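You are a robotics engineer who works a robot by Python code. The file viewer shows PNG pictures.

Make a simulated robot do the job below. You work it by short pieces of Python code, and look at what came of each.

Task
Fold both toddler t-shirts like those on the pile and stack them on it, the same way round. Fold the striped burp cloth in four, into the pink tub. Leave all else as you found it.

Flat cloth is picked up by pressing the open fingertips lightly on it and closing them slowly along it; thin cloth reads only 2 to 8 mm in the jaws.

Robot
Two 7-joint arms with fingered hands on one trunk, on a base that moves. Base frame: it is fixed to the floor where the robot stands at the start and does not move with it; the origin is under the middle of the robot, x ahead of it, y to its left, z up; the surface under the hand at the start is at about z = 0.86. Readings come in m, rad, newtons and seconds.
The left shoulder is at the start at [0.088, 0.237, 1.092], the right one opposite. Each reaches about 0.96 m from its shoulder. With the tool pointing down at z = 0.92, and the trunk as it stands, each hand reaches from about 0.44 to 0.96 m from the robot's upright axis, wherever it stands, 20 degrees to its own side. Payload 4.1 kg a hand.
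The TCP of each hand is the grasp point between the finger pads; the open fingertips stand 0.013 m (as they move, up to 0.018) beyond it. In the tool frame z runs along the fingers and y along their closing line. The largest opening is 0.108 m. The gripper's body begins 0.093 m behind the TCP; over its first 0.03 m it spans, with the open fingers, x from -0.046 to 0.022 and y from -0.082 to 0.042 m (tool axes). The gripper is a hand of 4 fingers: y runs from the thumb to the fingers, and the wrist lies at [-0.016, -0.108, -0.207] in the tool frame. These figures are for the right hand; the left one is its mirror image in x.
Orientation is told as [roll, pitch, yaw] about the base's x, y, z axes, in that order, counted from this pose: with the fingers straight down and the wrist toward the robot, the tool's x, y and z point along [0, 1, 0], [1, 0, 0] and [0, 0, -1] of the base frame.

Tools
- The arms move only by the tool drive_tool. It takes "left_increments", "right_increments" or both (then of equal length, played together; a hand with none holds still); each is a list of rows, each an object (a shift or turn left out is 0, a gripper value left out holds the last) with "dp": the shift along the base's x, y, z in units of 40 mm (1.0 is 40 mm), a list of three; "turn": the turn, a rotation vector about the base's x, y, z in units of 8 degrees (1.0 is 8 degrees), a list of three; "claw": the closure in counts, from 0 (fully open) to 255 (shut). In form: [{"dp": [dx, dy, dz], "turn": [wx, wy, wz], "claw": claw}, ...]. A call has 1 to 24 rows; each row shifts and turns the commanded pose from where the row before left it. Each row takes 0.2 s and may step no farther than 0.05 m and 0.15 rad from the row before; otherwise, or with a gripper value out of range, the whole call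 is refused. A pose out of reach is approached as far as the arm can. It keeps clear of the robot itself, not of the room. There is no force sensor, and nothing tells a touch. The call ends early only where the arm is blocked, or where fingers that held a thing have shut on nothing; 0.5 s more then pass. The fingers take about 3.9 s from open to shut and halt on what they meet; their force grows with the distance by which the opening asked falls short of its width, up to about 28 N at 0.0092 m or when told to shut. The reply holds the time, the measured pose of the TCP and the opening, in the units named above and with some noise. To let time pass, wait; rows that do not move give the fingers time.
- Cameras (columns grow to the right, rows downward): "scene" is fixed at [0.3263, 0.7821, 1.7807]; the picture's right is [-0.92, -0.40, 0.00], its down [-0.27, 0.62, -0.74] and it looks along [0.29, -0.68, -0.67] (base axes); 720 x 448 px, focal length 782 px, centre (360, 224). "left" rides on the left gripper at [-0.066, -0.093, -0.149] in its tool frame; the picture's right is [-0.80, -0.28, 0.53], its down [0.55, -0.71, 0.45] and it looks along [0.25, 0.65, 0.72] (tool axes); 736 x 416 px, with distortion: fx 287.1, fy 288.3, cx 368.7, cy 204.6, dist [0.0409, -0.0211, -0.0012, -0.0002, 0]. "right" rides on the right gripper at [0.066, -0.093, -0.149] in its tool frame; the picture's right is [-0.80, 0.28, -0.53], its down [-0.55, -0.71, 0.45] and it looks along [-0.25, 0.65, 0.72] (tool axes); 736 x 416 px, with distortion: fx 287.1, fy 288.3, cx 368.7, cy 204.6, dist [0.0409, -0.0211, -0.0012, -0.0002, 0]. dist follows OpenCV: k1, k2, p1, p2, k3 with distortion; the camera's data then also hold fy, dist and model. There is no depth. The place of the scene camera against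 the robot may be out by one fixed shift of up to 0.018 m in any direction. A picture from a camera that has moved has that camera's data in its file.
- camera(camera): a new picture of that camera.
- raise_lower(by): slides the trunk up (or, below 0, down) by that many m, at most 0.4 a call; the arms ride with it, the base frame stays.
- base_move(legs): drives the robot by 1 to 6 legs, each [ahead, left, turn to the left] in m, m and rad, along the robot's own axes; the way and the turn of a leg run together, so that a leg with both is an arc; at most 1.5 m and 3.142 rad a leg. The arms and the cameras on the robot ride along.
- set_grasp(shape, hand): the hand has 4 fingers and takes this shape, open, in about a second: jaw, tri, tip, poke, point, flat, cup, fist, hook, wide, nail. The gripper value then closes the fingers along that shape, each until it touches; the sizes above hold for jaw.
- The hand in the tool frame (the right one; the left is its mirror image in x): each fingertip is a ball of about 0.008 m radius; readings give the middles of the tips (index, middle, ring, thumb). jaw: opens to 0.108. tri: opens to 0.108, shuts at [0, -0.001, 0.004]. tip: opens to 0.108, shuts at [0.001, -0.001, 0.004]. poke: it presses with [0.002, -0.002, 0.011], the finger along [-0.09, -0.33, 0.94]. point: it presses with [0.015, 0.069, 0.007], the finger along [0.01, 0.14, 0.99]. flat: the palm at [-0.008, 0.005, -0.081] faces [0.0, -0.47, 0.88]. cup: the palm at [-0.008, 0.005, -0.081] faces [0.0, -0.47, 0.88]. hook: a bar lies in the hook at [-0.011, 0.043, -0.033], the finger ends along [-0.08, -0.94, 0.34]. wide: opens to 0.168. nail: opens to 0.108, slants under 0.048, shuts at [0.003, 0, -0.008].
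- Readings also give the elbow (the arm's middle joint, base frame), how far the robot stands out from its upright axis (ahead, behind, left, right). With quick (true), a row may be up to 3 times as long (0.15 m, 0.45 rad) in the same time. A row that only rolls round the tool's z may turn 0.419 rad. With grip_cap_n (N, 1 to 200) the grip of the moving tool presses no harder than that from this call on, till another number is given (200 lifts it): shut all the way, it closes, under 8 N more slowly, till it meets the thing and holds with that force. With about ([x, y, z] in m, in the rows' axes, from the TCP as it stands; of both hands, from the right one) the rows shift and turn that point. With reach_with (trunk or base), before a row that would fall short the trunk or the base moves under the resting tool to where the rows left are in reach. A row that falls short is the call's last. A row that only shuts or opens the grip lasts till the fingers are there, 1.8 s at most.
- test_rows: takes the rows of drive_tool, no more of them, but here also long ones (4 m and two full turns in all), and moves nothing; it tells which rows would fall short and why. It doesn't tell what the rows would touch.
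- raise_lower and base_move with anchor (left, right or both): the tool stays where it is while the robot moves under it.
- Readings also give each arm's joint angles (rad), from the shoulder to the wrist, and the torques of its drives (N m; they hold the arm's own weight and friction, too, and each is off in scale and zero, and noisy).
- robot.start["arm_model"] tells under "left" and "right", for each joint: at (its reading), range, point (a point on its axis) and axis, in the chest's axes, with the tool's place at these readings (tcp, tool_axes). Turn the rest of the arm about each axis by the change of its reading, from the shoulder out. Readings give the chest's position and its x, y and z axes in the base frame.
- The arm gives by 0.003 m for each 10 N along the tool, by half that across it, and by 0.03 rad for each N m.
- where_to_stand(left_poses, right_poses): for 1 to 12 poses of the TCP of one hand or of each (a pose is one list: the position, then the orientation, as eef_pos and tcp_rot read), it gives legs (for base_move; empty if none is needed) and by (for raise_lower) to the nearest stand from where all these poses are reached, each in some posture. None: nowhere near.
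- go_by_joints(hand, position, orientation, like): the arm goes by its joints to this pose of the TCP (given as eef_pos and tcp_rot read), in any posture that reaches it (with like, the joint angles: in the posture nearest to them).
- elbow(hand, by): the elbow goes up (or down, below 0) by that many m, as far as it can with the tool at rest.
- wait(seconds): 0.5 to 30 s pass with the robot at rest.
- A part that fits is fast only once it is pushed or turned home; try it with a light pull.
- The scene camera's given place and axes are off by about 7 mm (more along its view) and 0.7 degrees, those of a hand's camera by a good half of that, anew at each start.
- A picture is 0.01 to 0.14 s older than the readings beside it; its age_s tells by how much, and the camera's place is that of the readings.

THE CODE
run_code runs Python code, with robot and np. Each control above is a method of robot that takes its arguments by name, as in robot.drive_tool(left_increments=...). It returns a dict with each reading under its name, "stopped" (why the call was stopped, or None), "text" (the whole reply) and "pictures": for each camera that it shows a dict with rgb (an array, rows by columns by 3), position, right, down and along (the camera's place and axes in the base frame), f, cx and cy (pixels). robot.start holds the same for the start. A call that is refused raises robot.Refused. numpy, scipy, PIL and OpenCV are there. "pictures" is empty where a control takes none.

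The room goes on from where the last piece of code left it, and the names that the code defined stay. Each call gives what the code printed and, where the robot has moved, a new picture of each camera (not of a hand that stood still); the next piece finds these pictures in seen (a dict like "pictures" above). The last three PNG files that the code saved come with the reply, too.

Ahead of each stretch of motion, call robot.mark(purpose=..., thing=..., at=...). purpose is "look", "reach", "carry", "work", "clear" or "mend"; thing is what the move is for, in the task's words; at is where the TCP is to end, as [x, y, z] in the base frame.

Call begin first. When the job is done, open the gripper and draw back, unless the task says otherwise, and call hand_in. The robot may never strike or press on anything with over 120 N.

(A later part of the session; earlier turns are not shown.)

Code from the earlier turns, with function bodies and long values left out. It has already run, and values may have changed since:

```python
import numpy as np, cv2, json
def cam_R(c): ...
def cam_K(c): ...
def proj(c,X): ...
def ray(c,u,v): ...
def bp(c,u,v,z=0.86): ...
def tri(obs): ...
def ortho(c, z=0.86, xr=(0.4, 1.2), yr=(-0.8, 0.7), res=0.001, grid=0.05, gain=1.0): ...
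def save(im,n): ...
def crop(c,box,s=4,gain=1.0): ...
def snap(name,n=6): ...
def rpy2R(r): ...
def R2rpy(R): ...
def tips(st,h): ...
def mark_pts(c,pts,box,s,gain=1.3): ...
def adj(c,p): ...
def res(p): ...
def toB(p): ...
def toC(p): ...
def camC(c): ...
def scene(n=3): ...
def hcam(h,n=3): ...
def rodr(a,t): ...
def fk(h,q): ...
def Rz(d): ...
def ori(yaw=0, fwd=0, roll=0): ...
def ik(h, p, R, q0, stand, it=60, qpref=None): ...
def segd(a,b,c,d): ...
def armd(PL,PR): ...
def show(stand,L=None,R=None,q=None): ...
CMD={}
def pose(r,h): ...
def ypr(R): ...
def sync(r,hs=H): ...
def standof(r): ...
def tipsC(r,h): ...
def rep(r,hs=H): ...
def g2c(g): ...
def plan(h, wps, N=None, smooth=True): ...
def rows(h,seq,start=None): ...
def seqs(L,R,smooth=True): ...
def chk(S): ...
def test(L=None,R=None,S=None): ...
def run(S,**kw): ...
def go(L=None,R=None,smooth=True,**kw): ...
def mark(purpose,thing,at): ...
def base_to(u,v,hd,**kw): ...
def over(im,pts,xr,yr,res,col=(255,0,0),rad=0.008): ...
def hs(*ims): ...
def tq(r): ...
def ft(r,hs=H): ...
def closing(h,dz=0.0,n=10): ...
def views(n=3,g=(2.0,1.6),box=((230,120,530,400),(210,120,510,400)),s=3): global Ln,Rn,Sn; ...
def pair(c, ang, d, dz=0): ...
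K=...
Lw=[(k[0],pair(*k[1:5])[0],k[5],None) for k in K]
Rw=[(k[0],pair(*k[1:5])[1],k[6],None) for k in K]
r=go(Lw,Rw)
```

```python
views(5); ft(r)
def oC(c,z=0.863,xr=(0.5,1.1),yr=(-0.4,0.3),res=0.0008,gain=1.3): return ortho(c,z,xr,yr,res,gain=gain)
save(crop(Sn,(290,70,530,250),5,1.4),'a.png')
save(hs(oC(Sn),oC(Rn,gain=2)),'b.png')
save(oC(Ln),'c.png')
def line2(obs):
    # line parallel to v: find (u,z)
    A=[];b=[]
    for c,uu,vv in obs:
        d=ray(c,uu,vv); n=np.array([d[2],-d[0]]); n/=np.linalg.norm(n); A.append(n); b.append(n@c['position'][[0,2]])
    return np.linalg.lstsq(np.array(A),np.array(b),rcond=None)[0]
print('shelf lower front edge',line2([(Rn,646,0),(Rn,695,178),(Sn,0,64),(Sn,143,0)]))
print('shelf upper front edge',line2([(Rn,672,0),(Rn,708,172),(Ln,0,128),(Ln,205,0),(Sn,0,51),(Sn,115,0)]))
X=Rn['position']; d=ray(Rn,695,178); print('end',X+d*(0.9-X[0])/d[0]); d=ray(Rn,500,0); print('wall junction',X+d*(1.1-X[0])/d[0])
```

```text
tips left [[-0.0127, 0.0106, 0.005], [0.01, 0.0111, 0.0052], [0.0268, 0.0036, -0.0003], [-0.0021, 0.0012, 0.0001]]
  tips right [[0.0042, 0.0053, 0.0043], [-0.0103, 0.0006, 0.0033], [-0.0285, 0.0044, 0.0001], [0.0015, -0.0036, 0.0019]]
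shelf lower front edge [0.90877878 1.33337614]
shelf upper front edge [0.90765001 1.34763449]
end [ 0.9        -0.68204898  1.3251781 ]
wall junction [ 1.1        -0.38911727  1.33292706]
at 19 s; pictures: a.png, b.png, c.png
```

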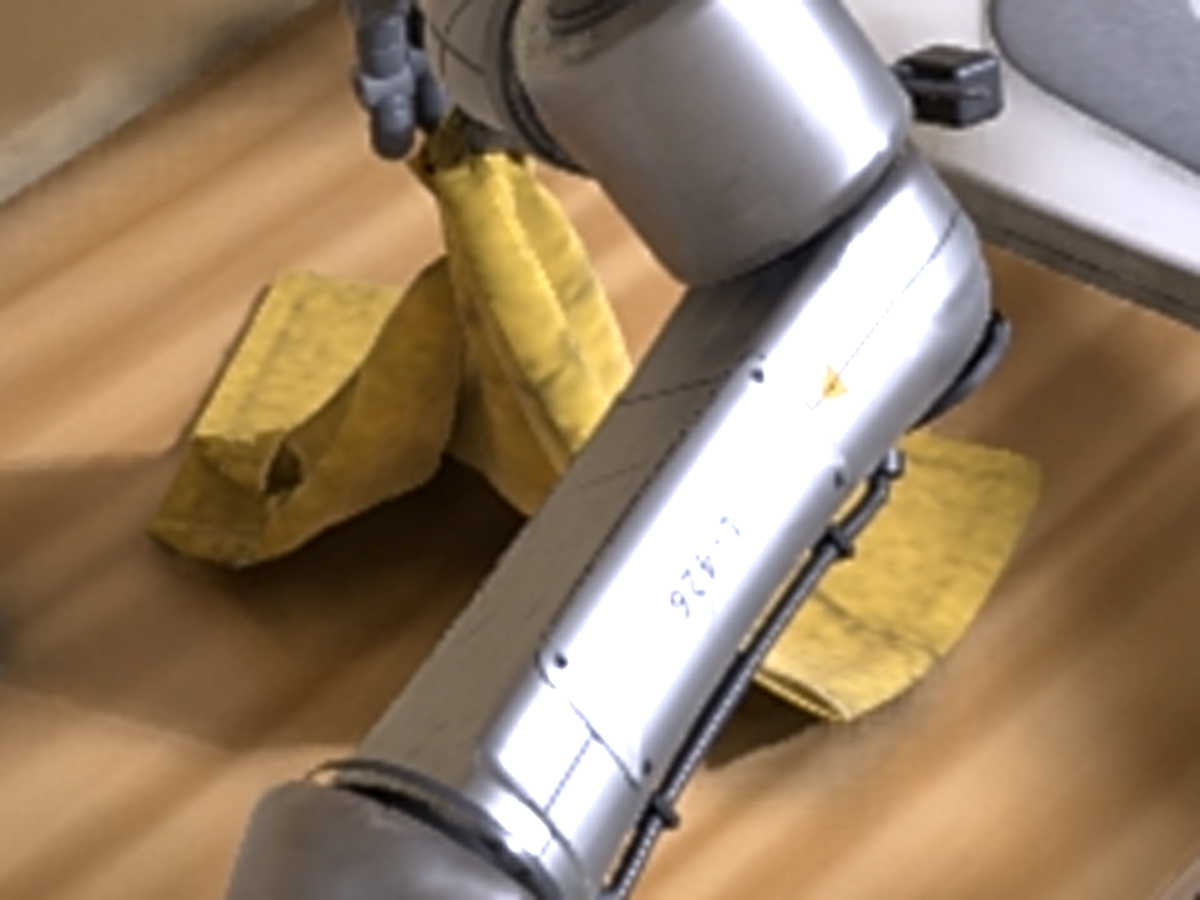

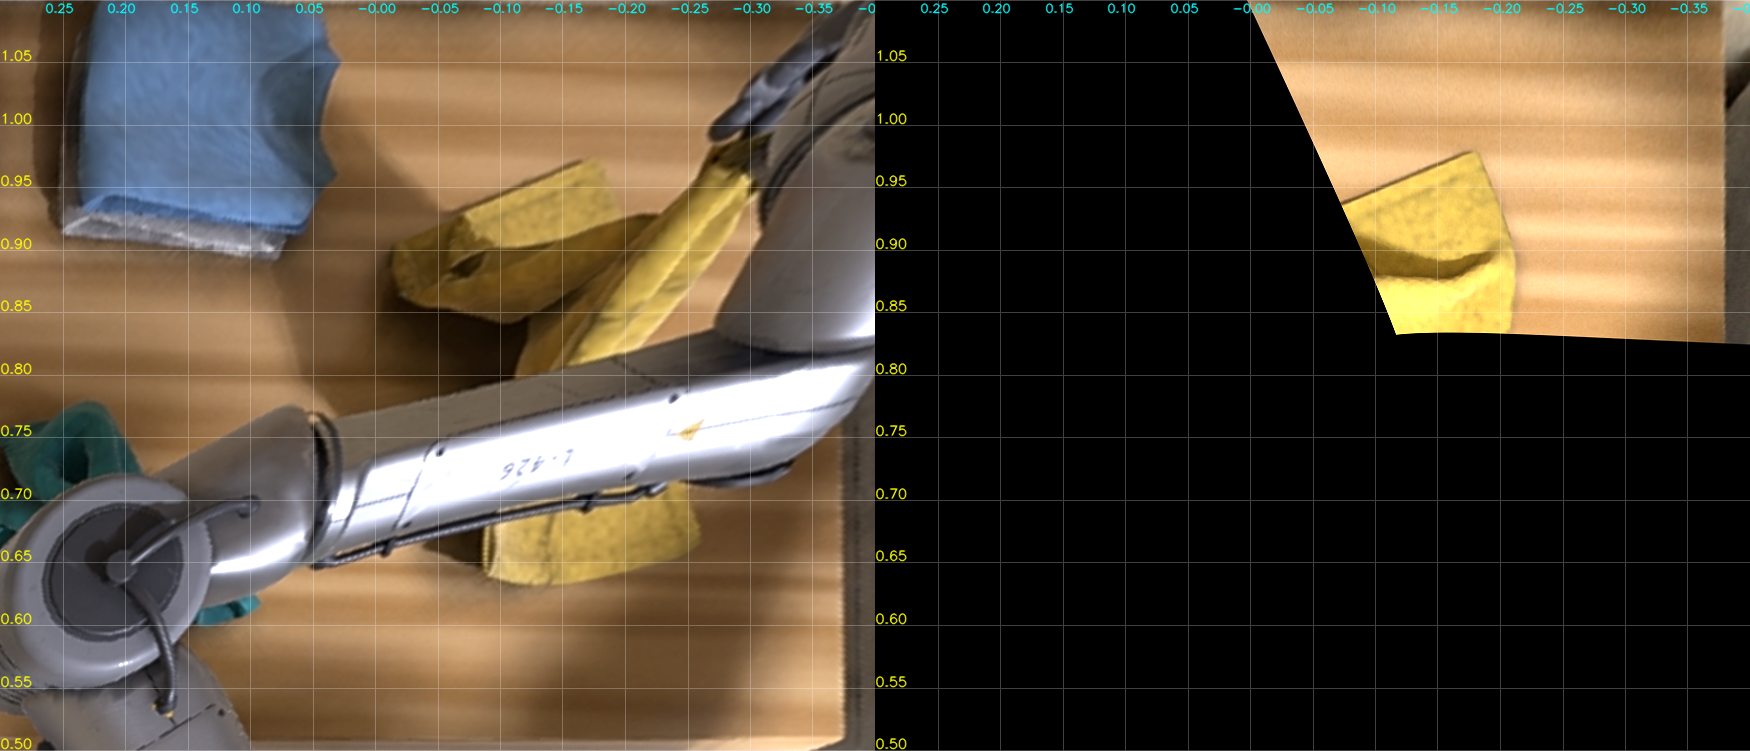

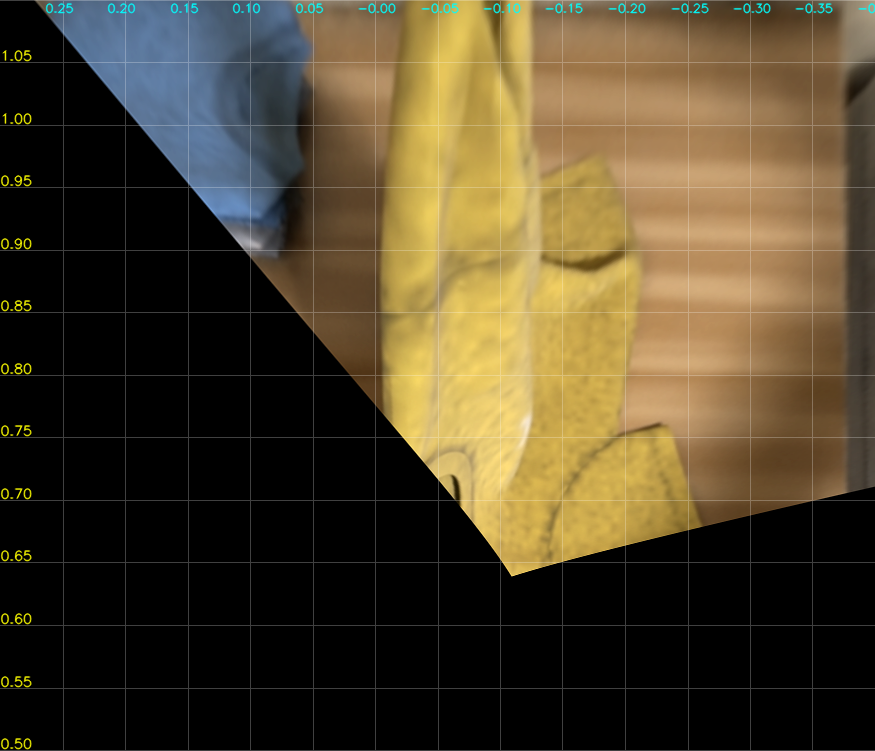

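```python
save(crop(Ln,(310,190,470,330),8,1.5),'a.png')
save(crop(Sn,(310,100,400,195),12,1.6),'b.png')
```

```text
at 19 s; pictures: a.png, b.png
```

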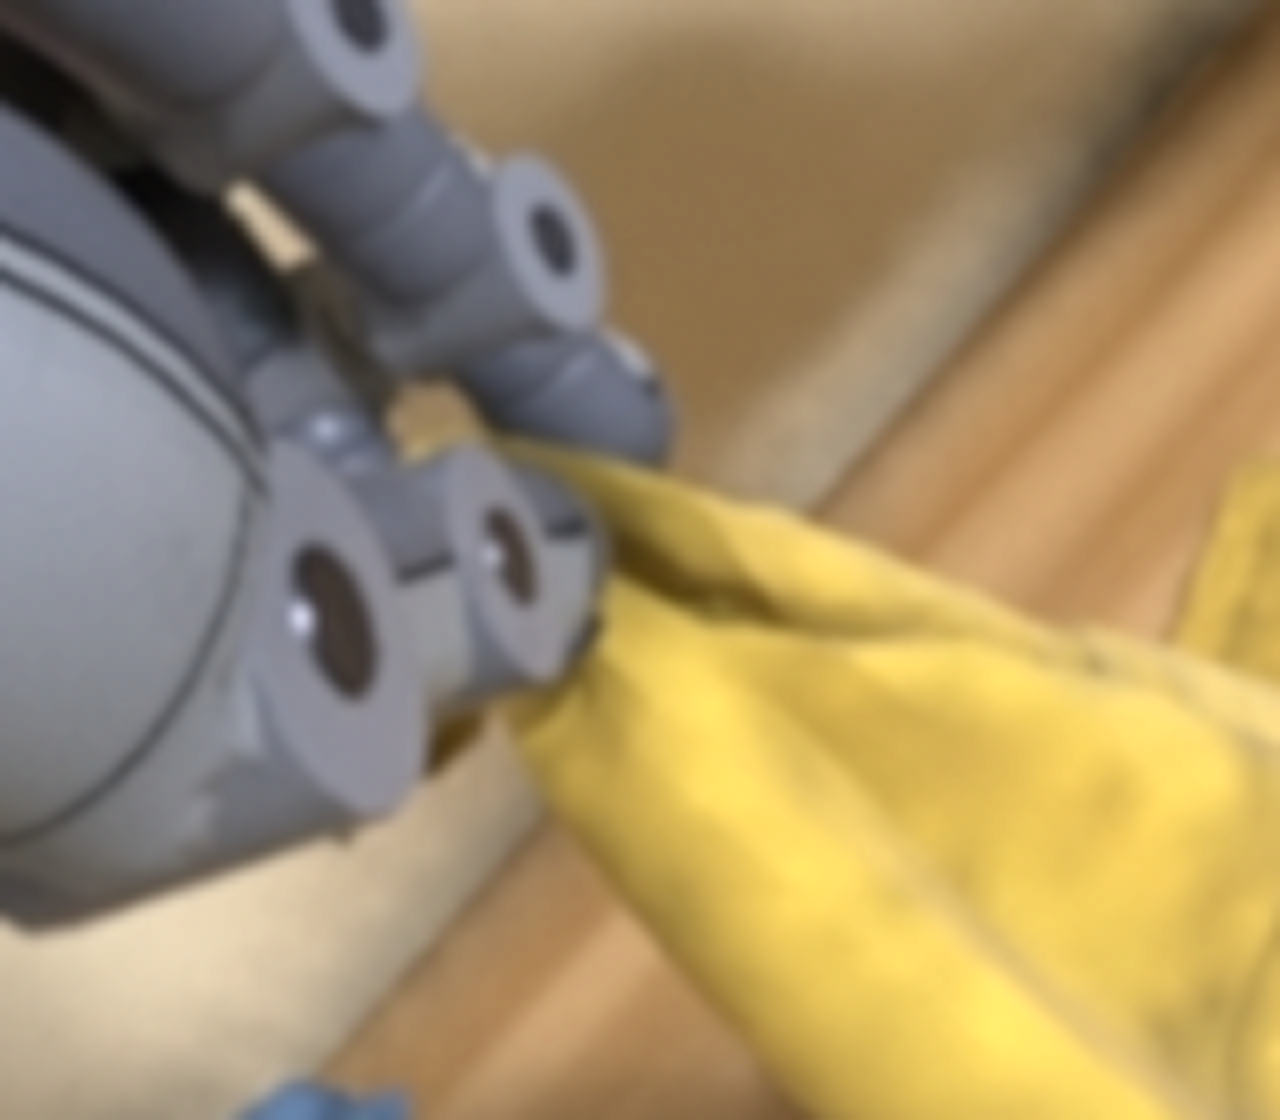

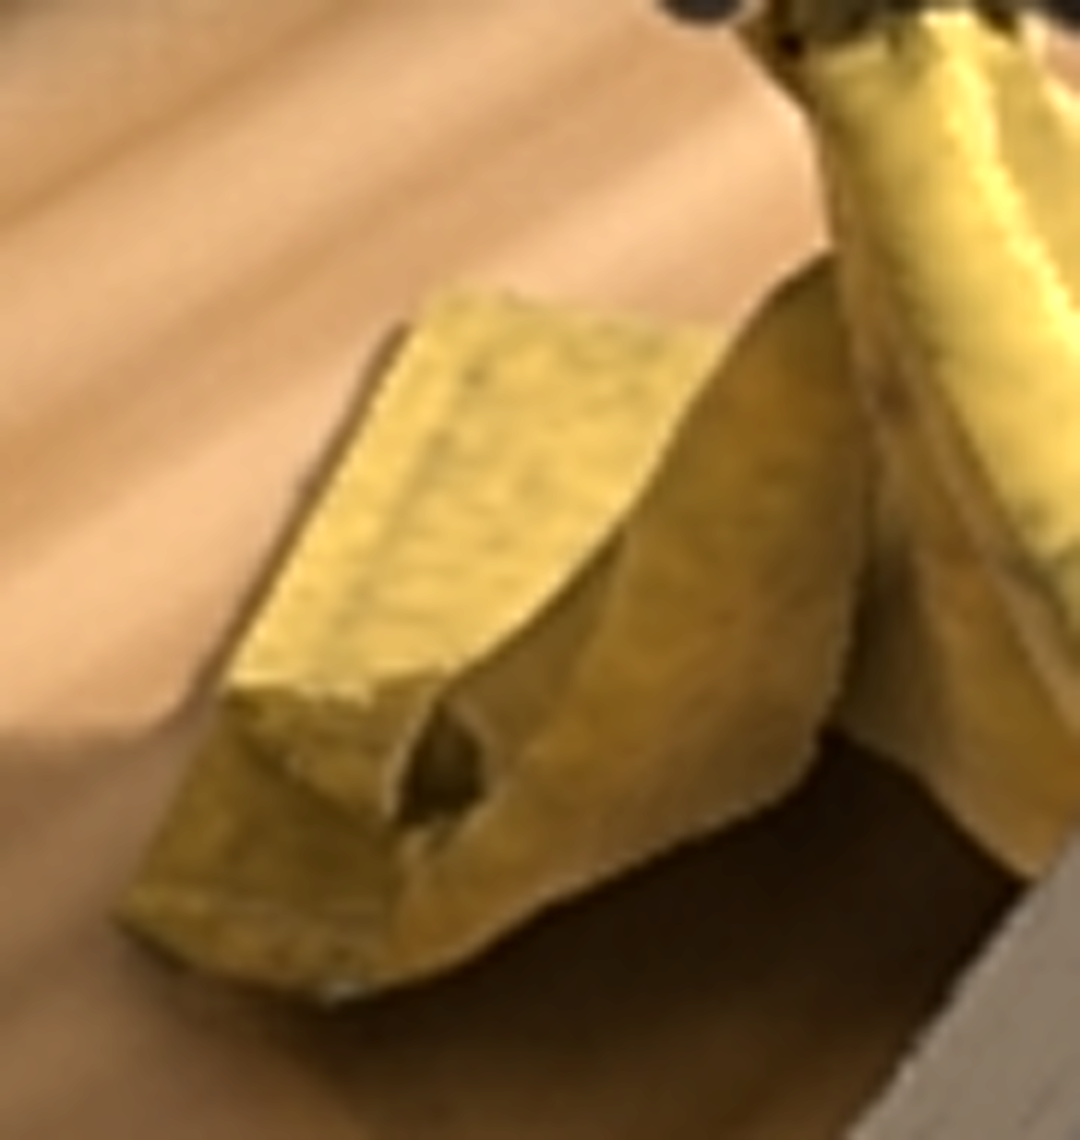

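```python
for yaw in (45,65,85):
    print(yaw); test(None,[(10,(0.85,-0.16,1.0),(yaw*0.6,0,0),0.08),(16,(0.86,-0.03,0.93),(yaw,0,0),0.08)])
```

```text
45
right 16 max step 0.029 turn 0.096
right hand would fall short: row 13, 14, 15, 16 (row 13: joint 7 at its end (1 is at the shoulder); short by 0.015 m and 0.035 rad; another posture of the arm reaches the last pose; with reach_with the robot looks for a place from which the rows are in reach)
right fingertips at the last pose, as now bent (base frame): [[0.818, -0.253, 0.926], [0.825, -0.271, 0.927], [0.836, -0.286, 0.93], [0.811, -0.266, 0.928]]
65
right 16 max step 0.029 turn 0.115
right hand would fall short: row 9, 10, 11, 12, 13, 14, 15, 16 (row 9: joint 7 at its end (1 is at the shoulder); short by 0.004 m and 0.035 rad; another posture of the arm reaches the last pose; with reach_with the robot looks for a place from which the rows are in reach)
right fingertips at the last pose, as now bent (base frame): [[0.815, -0.254, 0.926], [0.828, -0.268, 0.927], [0.843, -0.279, 0.93], [0.813, -0.269, 0.928]]
85
right 16 max step 0.029 turn 0.134
right hand would fall short: row 8, 9, 10, 11, 12, 13, 14, 15, 16 (row 8: joint 7 at its end (1 is at the shoulder); short by 0.011 m and 0.087 rad; another posture of the arm reaches the last pose; with reach_with the robot looks for a place from which the rows are in reach)
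right fingertips at the last pose, as now bent (base frame): [[0.812, -0.256, 0.926], [0.829, -0.265, 0.927], [0.846, -0.27, 0.93], [0.815, -0.27, 0.928]]
at 19 s; pictures: scene
```

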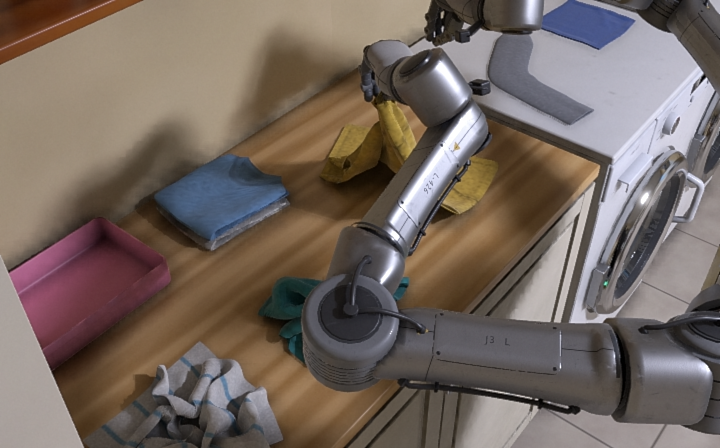

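```python
CMD['left'][2]=255; CMD['right'][2]=255
mark('mend','yellow toddler t-shirt',(0.86,-0.15,1.0))
r=go(None,[(12,(0.86,-0.15,1.0),(22,5,0),0.075)]); views(5)
```

```text
t 23.1 stopped: None stand [ 0.085 -0.043  6.389  1.085]
  right [ 0.8597 -0.1486  0.9996] [21.9  5.3 -0.2] d [-0.3  1.4 -0.4] gap 0.0748 tipz [0.9919 0.9913 0.9952 0.9847] q [ 1.35  0.97 -0.89  1.36 -1.9   1.19 -2.75] elb [ 0.53 -0.46  1.12]
at 23 s; pictures: scene, right, h.png
```

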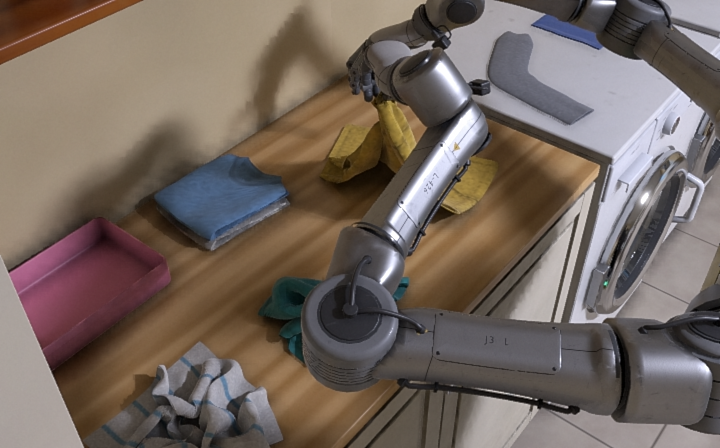

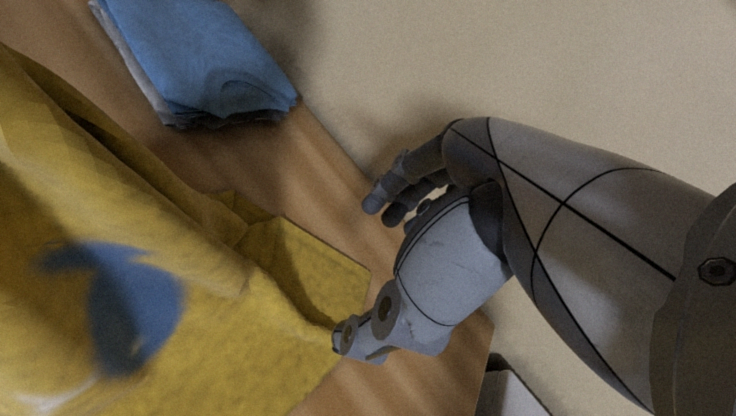

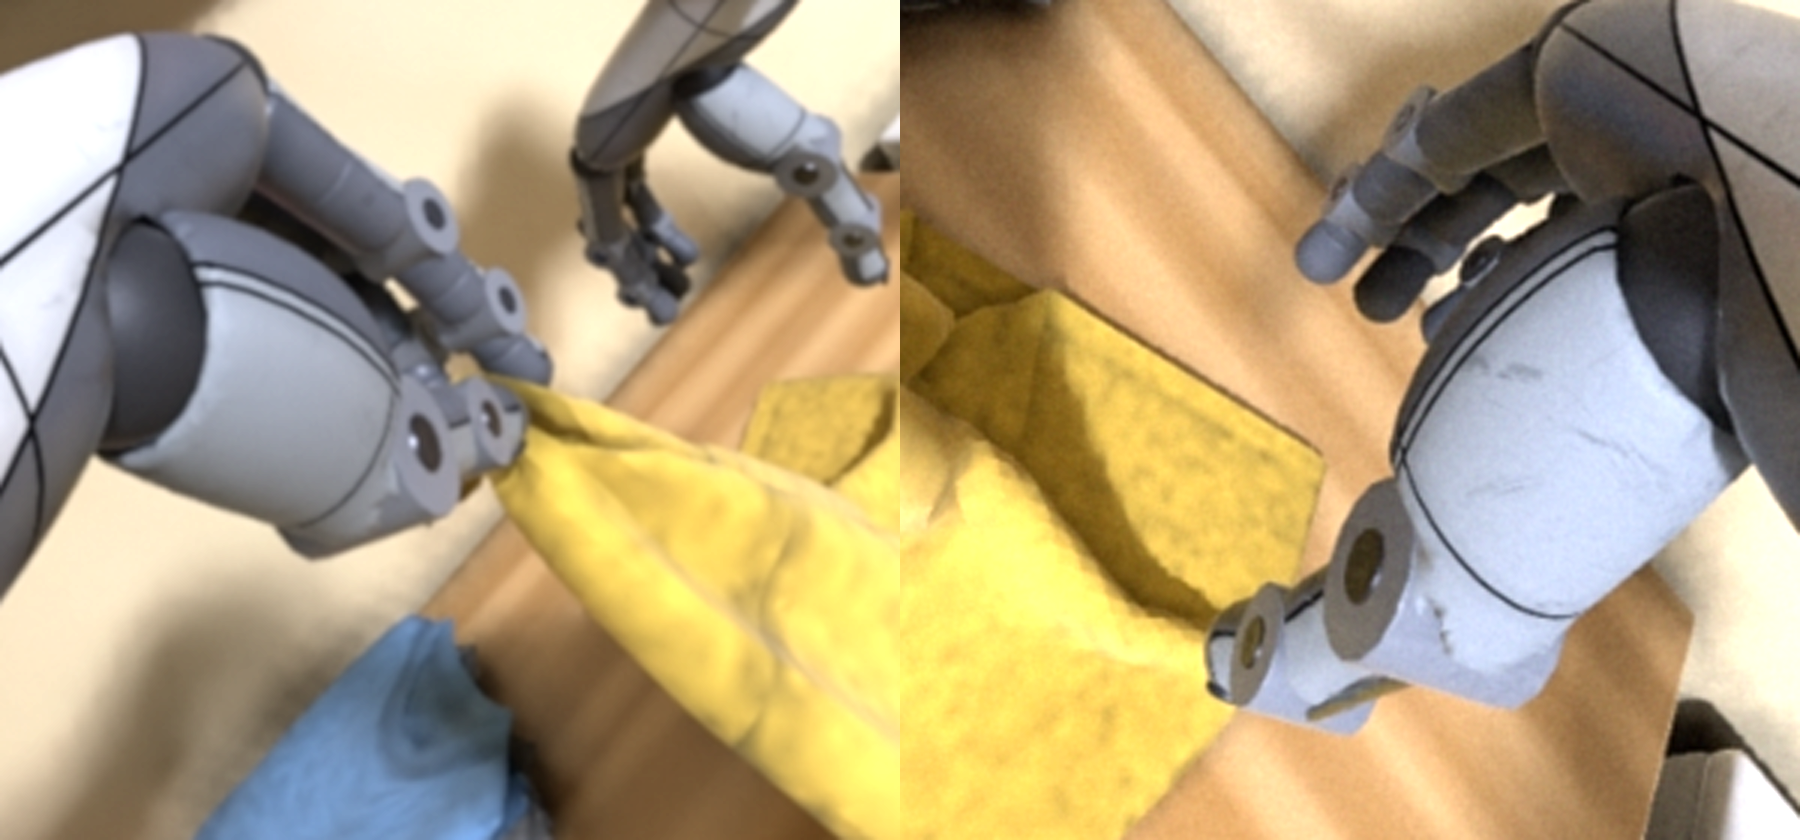

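```python
save(crop(Rn,(0,30,330,310),4,2.6),'a.png')
for a_,b_ in [((310+385/12,100+815/12),(249,226)),((310+225/12,100+685/12),(281,215)),((310+115/12,100+915/12),(235,190))]:
    print(tri([(Sn,*a_),(Rn,*b_)]))
```

```text
(array([ 0.88519175, -0.05522452,  0.86887209]), [array([-1.3, -1.1]), array([-2.4,  2.6])])
(array([ 0.92263339, -0.06211364,  0.87145826]), [array([-0.6, -0.6]), array([-1.2,  1.2])])
(array([ 0.90277241, -0.01227129,  0.86575917]), [array([-0.8, -0.7]), array([-1.4,  1.4])])
at 23 s; pictures: a.png
```

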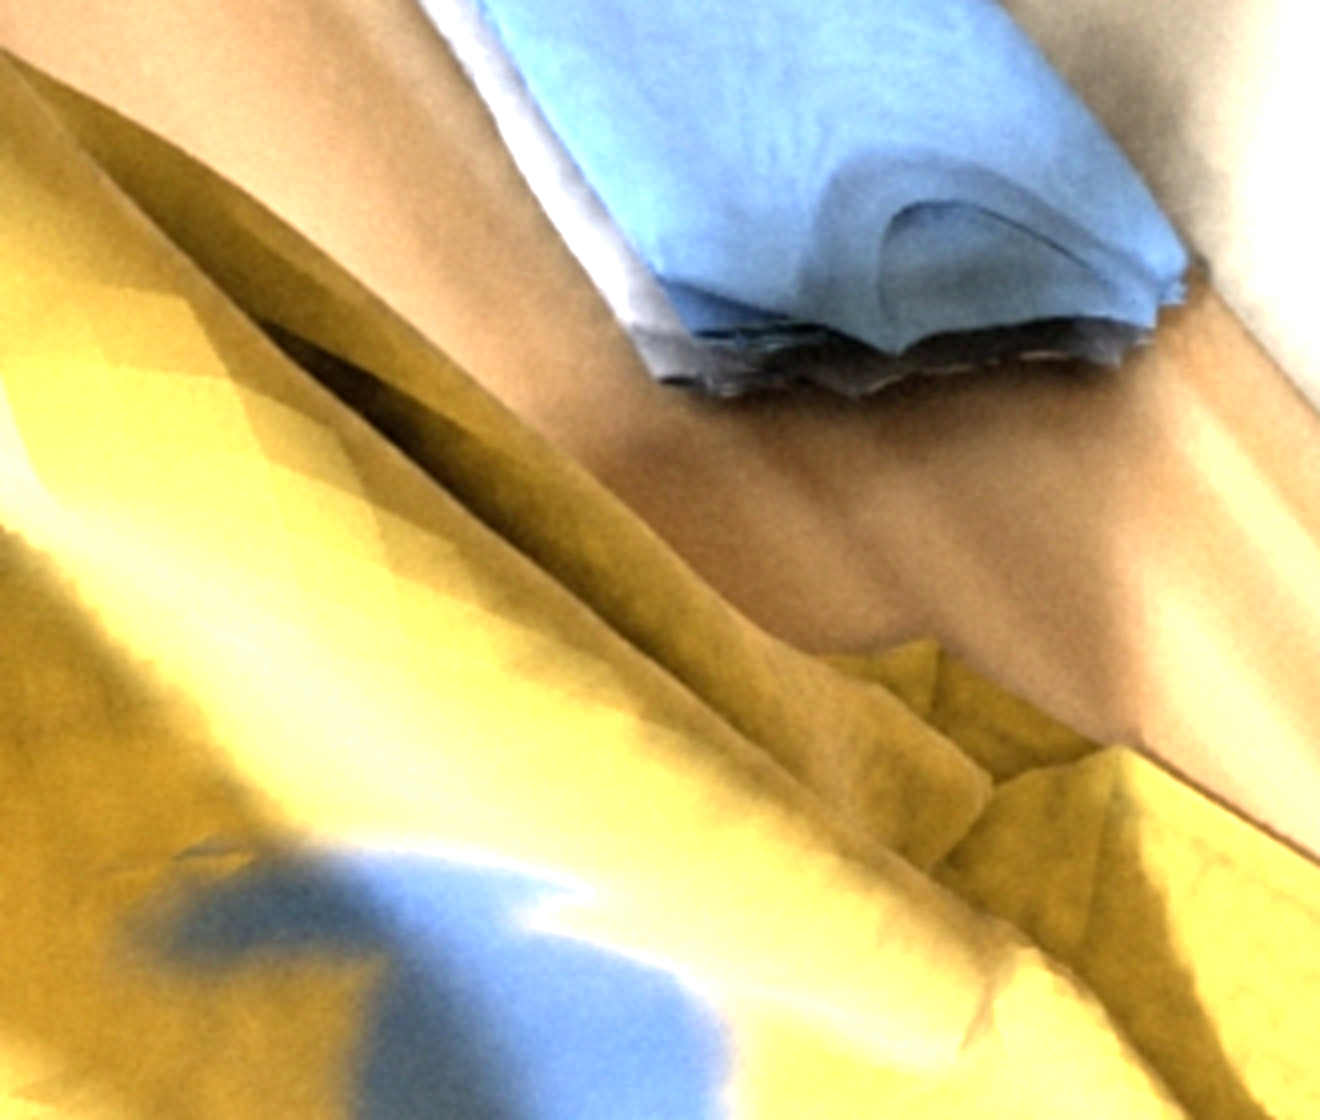

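```python
mark('mend','yellow toddler t-shirt',(0.75,0.02,1.31))
r=go([(10,(0.75,0.02,1.14),(-70,22,0),None)],[(10,(0.80,-0.22,1.0),(10,15,0),None)])
if not r['stopped']:
    r=robot.raise_lower(by=0.17,anchor='right'); sync(r); rep(r)
views(4)
```

```text
t 26.4 stopped: None stand [ 0.085 -0.043  6.389  1.087]
  left [0.7499 0.0206 1.1396] [-69.8  21.8  -0.4] d [-0.1  0.6 -0.4] gap 0.0 tipz [1.1308 1.1308 1.133  1.132 ] q [ 1.51  0.86 -0.83  1.65  1.9  -0.99 -0.19] elb [0.47 0.41 1.16]
  right [ 0.7996 -0.2192  0.9993] [10.  15.1  0.1] d [-0.4  0.8 -0.7] gap 0.0748 tipz [0.9992 0.9986 1.0024 0.9769] q [ 1.22  1.24 -0.85  1.8  -2.11  1.16 -2.31] elb [ 0.47 -0.54  1.13]
t 29.7 stopped: None stand [ 0.085 -0.043  6.389  1.254]
  left [0.75   0.021  1.3096] [-69.8  21.8  -0.4] d [0. 0. 0.] gap 0.0 tipz [1.3008 1.3008 1.303  1.302 ] q [ 1.52  0.86 -0.84  1.65  1.91 -0.99 -0.19] elb [0.46 0.41 1.33]
  right [ 0.7994 -0.2189  0.9989] [10.  15.1  0.1] d [0. 0. 0.] gap 0.0748 tipz [0.9988 0.9982 1.002  0.9765] q [ 0.96  1.15 -0.92  1.83 -2.43  0.99 -2.16] elb [ 0.46 -0.54  1.21]
at 30 s; pictures: scene, right, left, h.png
```

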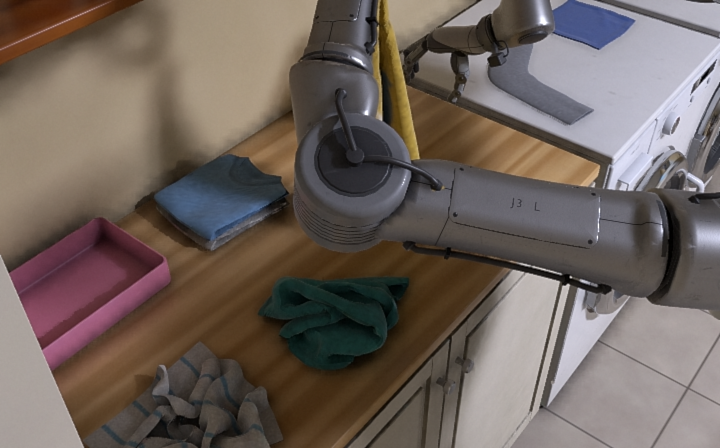

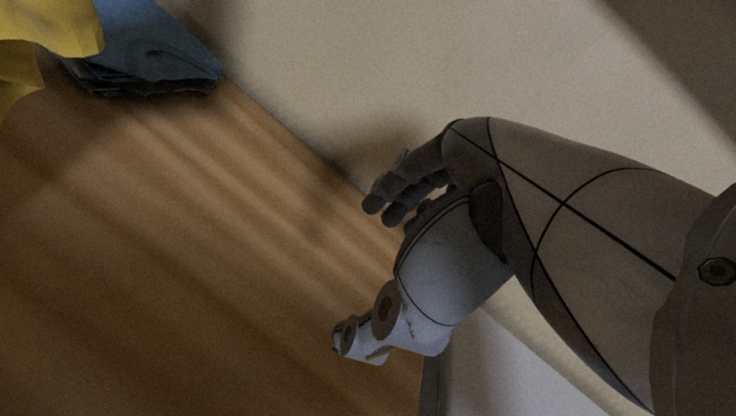

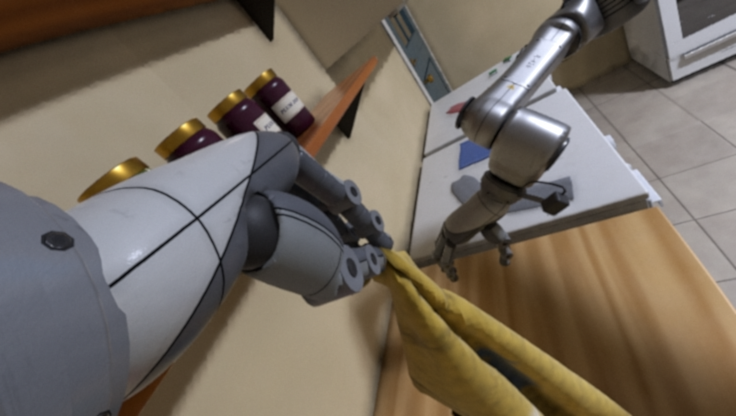

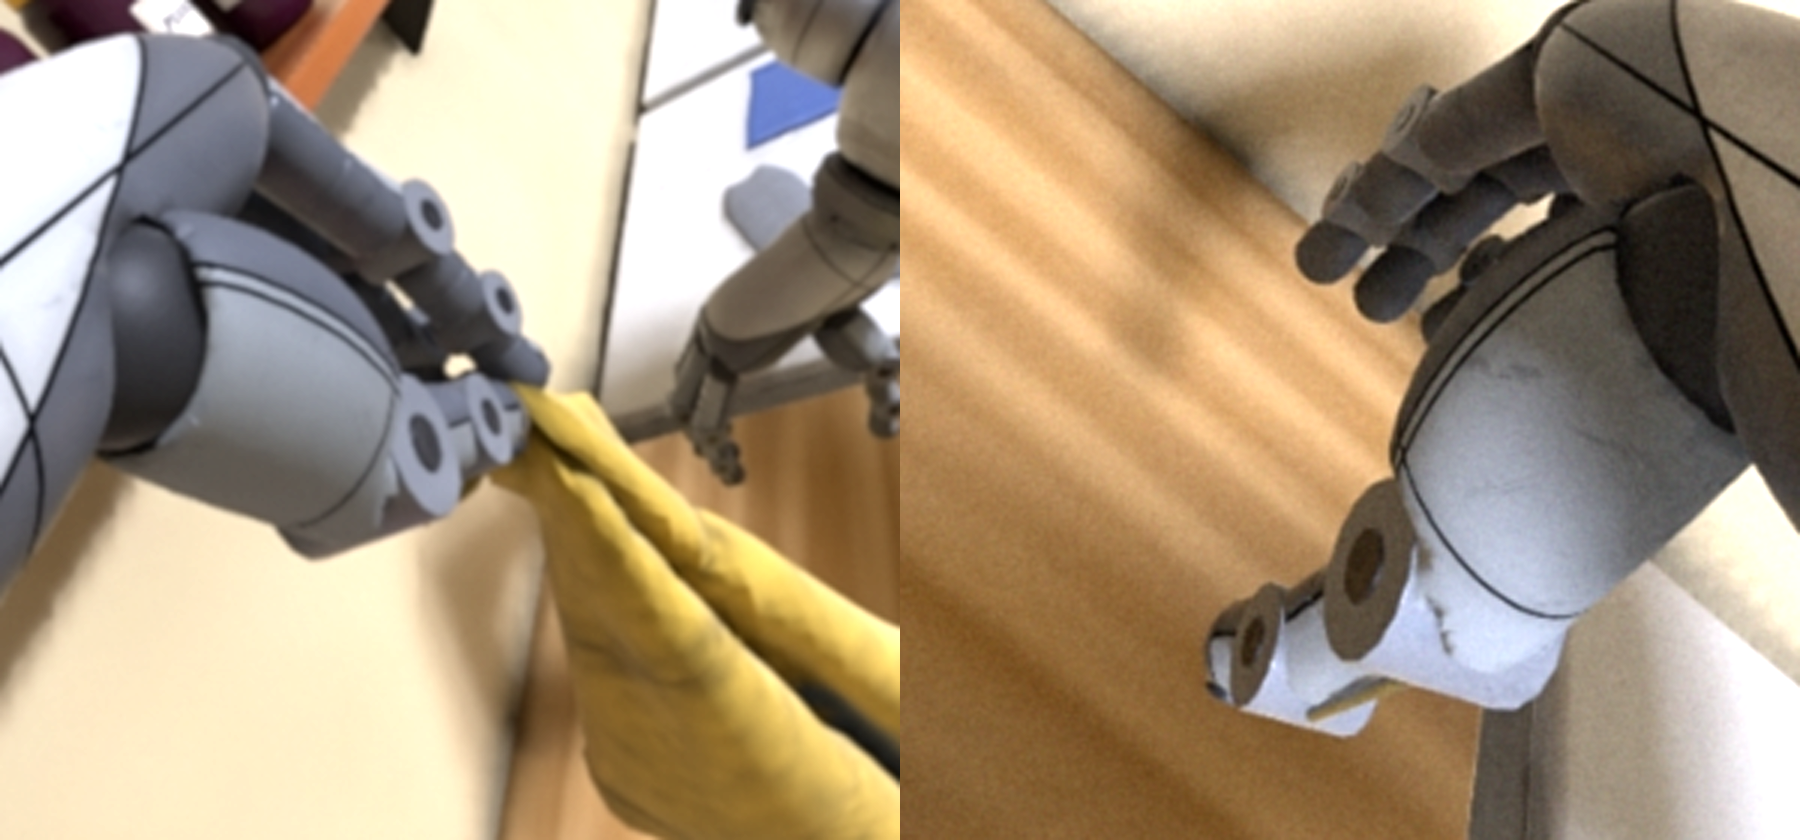

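```python
save(crop(Rn,(0,0,200,150),6,2.6),'a.png')
save(crop(Ln,(360,216,660,416),4,1.8),'b.png')
Rp,Lp=Rn,Ln
for uv in [(102,48),(45,85),(0,125)]:
    print(uv,[np.round(bp(Rn,*uv,z),3) for z in (0.87,0.95,1.0,1.03)])
```

```text
(102, 48) [array([0.952, 0.143, 0.87 ]), array([0.86 , 0.041, 0.95 ]), array([ 0.802, -0.023,  1.   ]), array([ 0.767, -0.061,  1.03 ])]
(45, 85) [array([0.861, 0.095, 0.87 ]), array([0.798, 0.008, 0.95 ]), array([ 0.758, -0.046,  1.   ]), array([ 0.735, -0.078,  1.03 ])]
(0, 125) [array([0.805, 0.06 , 0.87 ]), array([ 0.76 , -0.016,  0.95 ]), array([ 0.731, -0.063,  1.   ]), array([ 0.714, -0.091,  1.03 ])]
at 30 s; pictures: a.png, b.png
```

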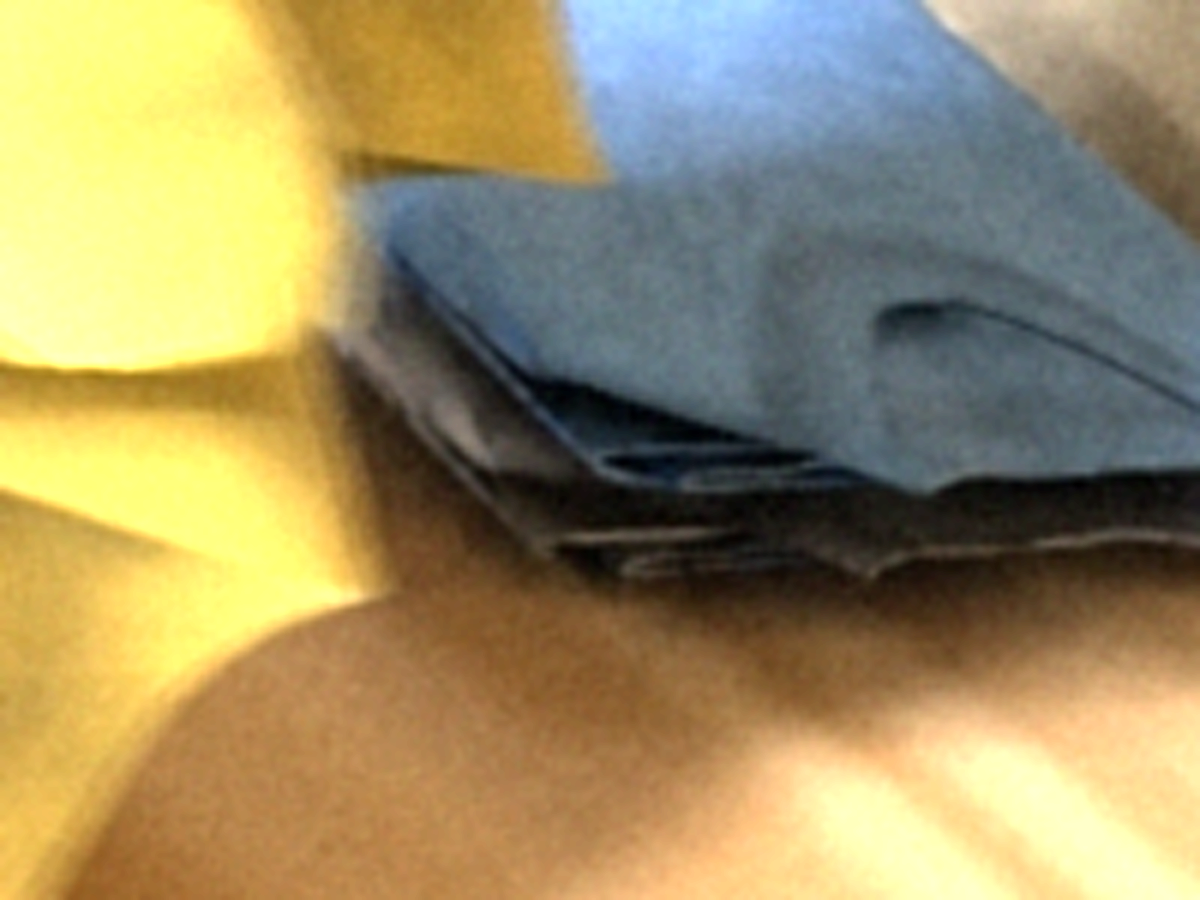

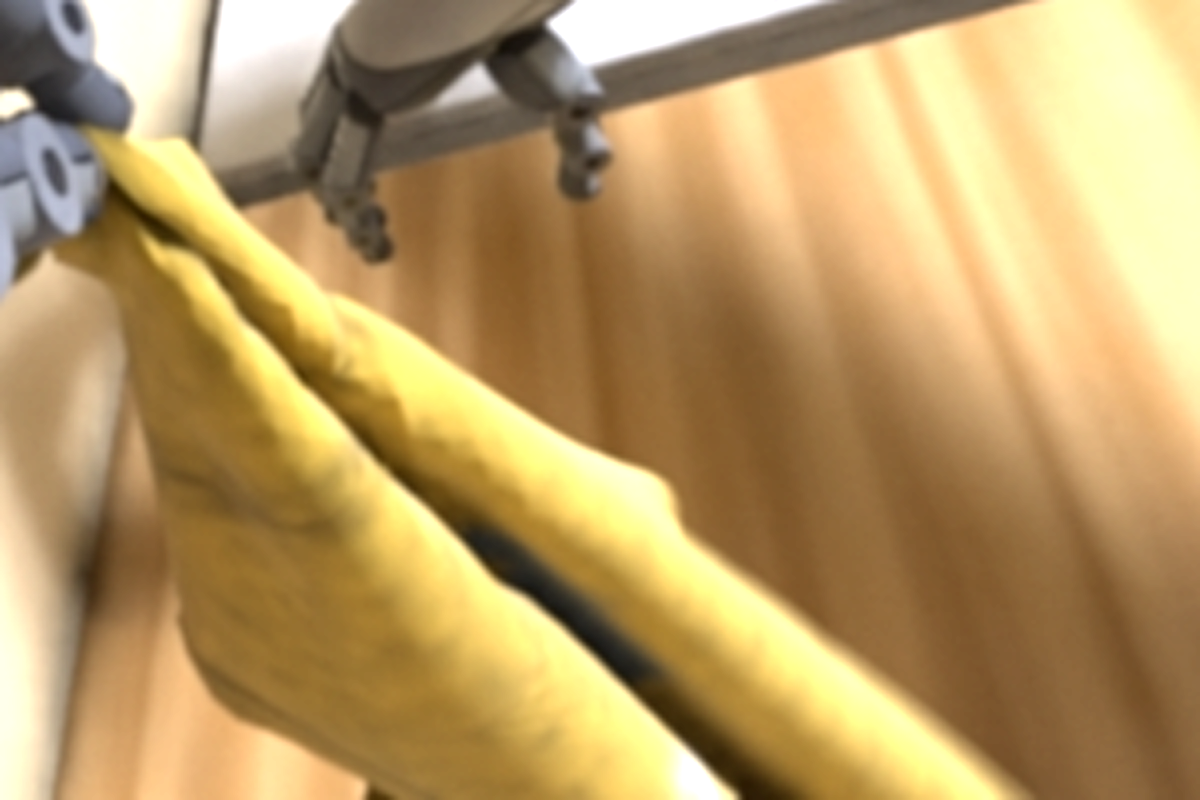

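```python
views(4)
save(hs(crop(Rn,(0,0,200,200),4,2.6),crop(Ln,(400,216,660,416),4,1.8)),'a.png')
print(tri([(Rn,102,31),(Ln,527,341)]))
for z in (0.96,1.0,1.03): print(z,proj(Ln,bp(Rn,102,31,z)),proj(Sn,bp(Rn,102,31,z)))
```

```text
(array([ 0.74596426, -0.0679729 ,  1.04112195]), [array([-43.9,   2.9]), array([-11.1,  -5.6])])
0.96 [458.6350087 464.6259213] [310.68183125 158.57808363]
1.0 [480.16959742 402.72917946] [353.30856201 135.53434289]
1.03 [496.38112066 355.76232765] [386.06848813 117.82453427]
at 32 s; pictures: h.png, a.png
```

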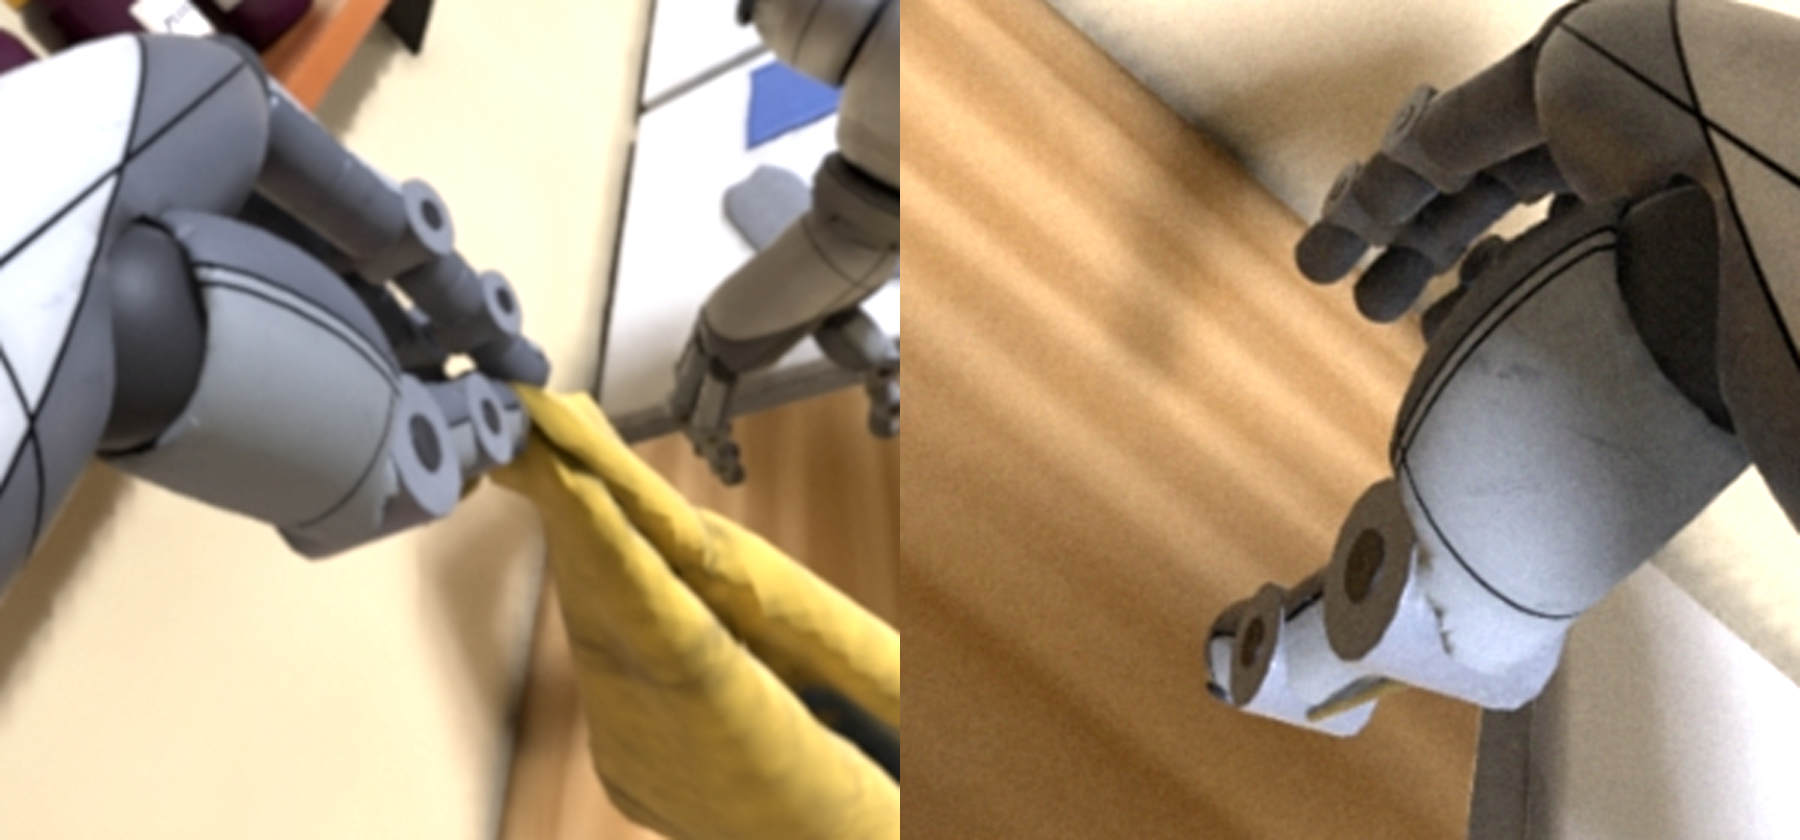

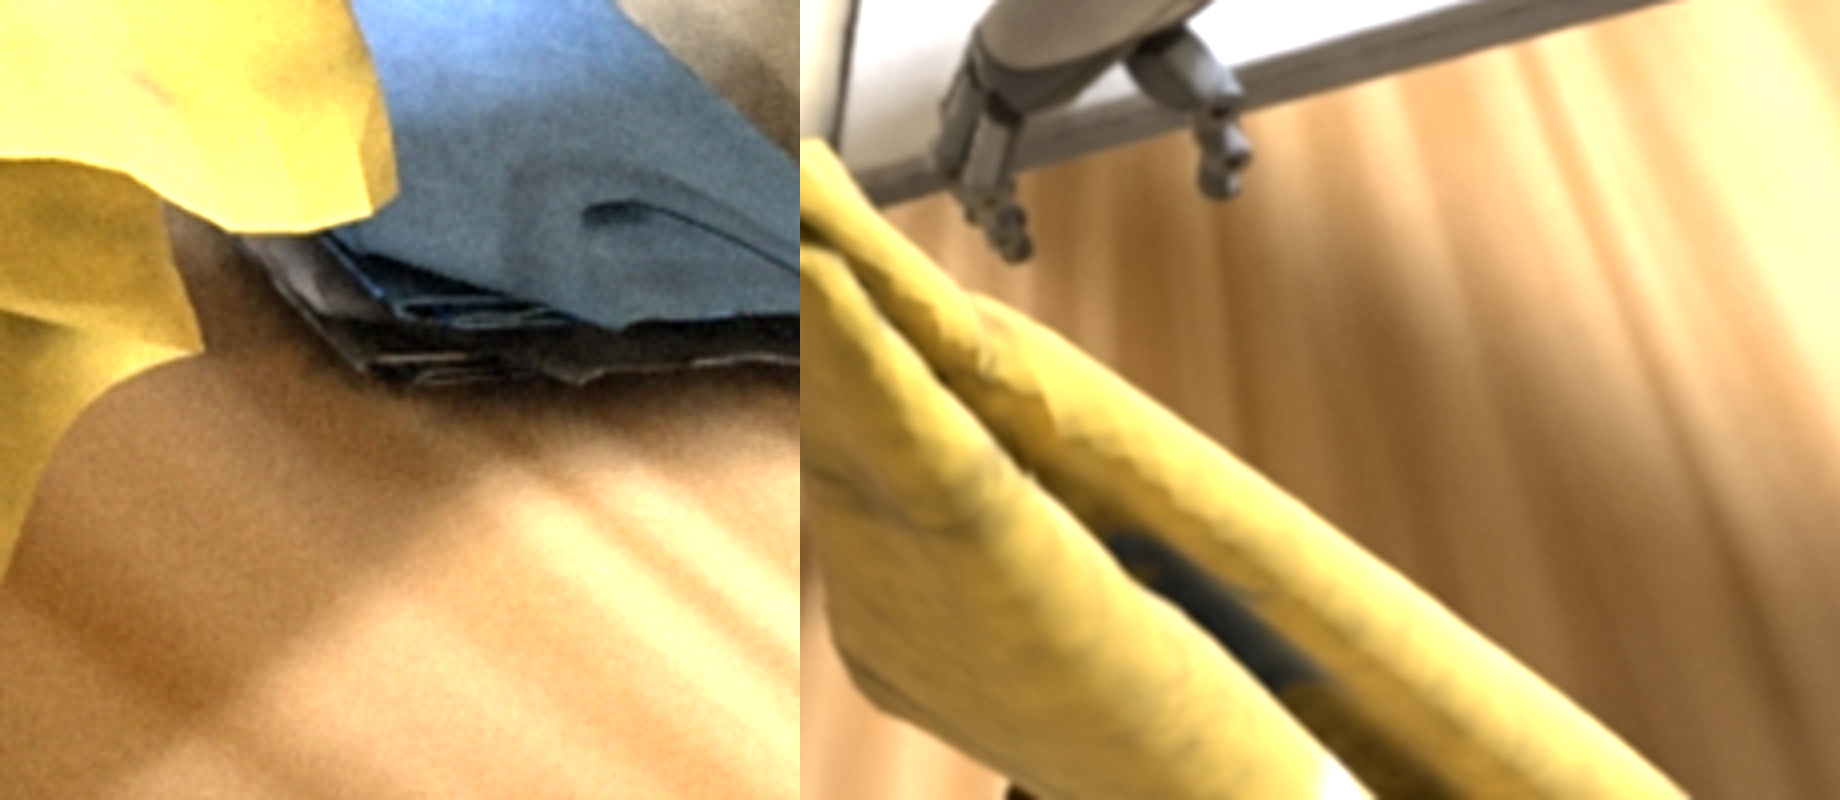

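```python
Rw=[(10,(0.69,-0.17,1.0),(35,35,0),0.07)]
test(None,Rw)
mark('mend','yellow toddler t-shirt',Rw[-1][1])
r=go(None,Rw); Rp=Rn; views(4)
save(crop(Rn,(0,0,420,416),3,2.2),'h.png')
```

```text
right 10 max step 0.012 turn 0.056
every row is in reach
right fingertips at the last pose, as now bent (base frame): [[0.651, -0.331, 1.023], [0.657, -0.348, 1.023], [0.662, -0.367, 1.027], [0.585, -0.369, 0.973]]
t 34.8 stopped: None stand [ 0.085 -0.043  6.389  1.255]
  right [ 0.6896 -0.1705  1.0009] [34.9 35.1  0. ] d [-0.4 -0.5  0.9] gap 0.0707 tipz [1.0146 1.0145 1.0177 0.9657] q [ 0.57  1.26 -0.72  2.2  -2.79  0.56 -2.12] elb [ 0.37 -0.6   1.17]
at 35 s; pictures: scene, right, h.png
```

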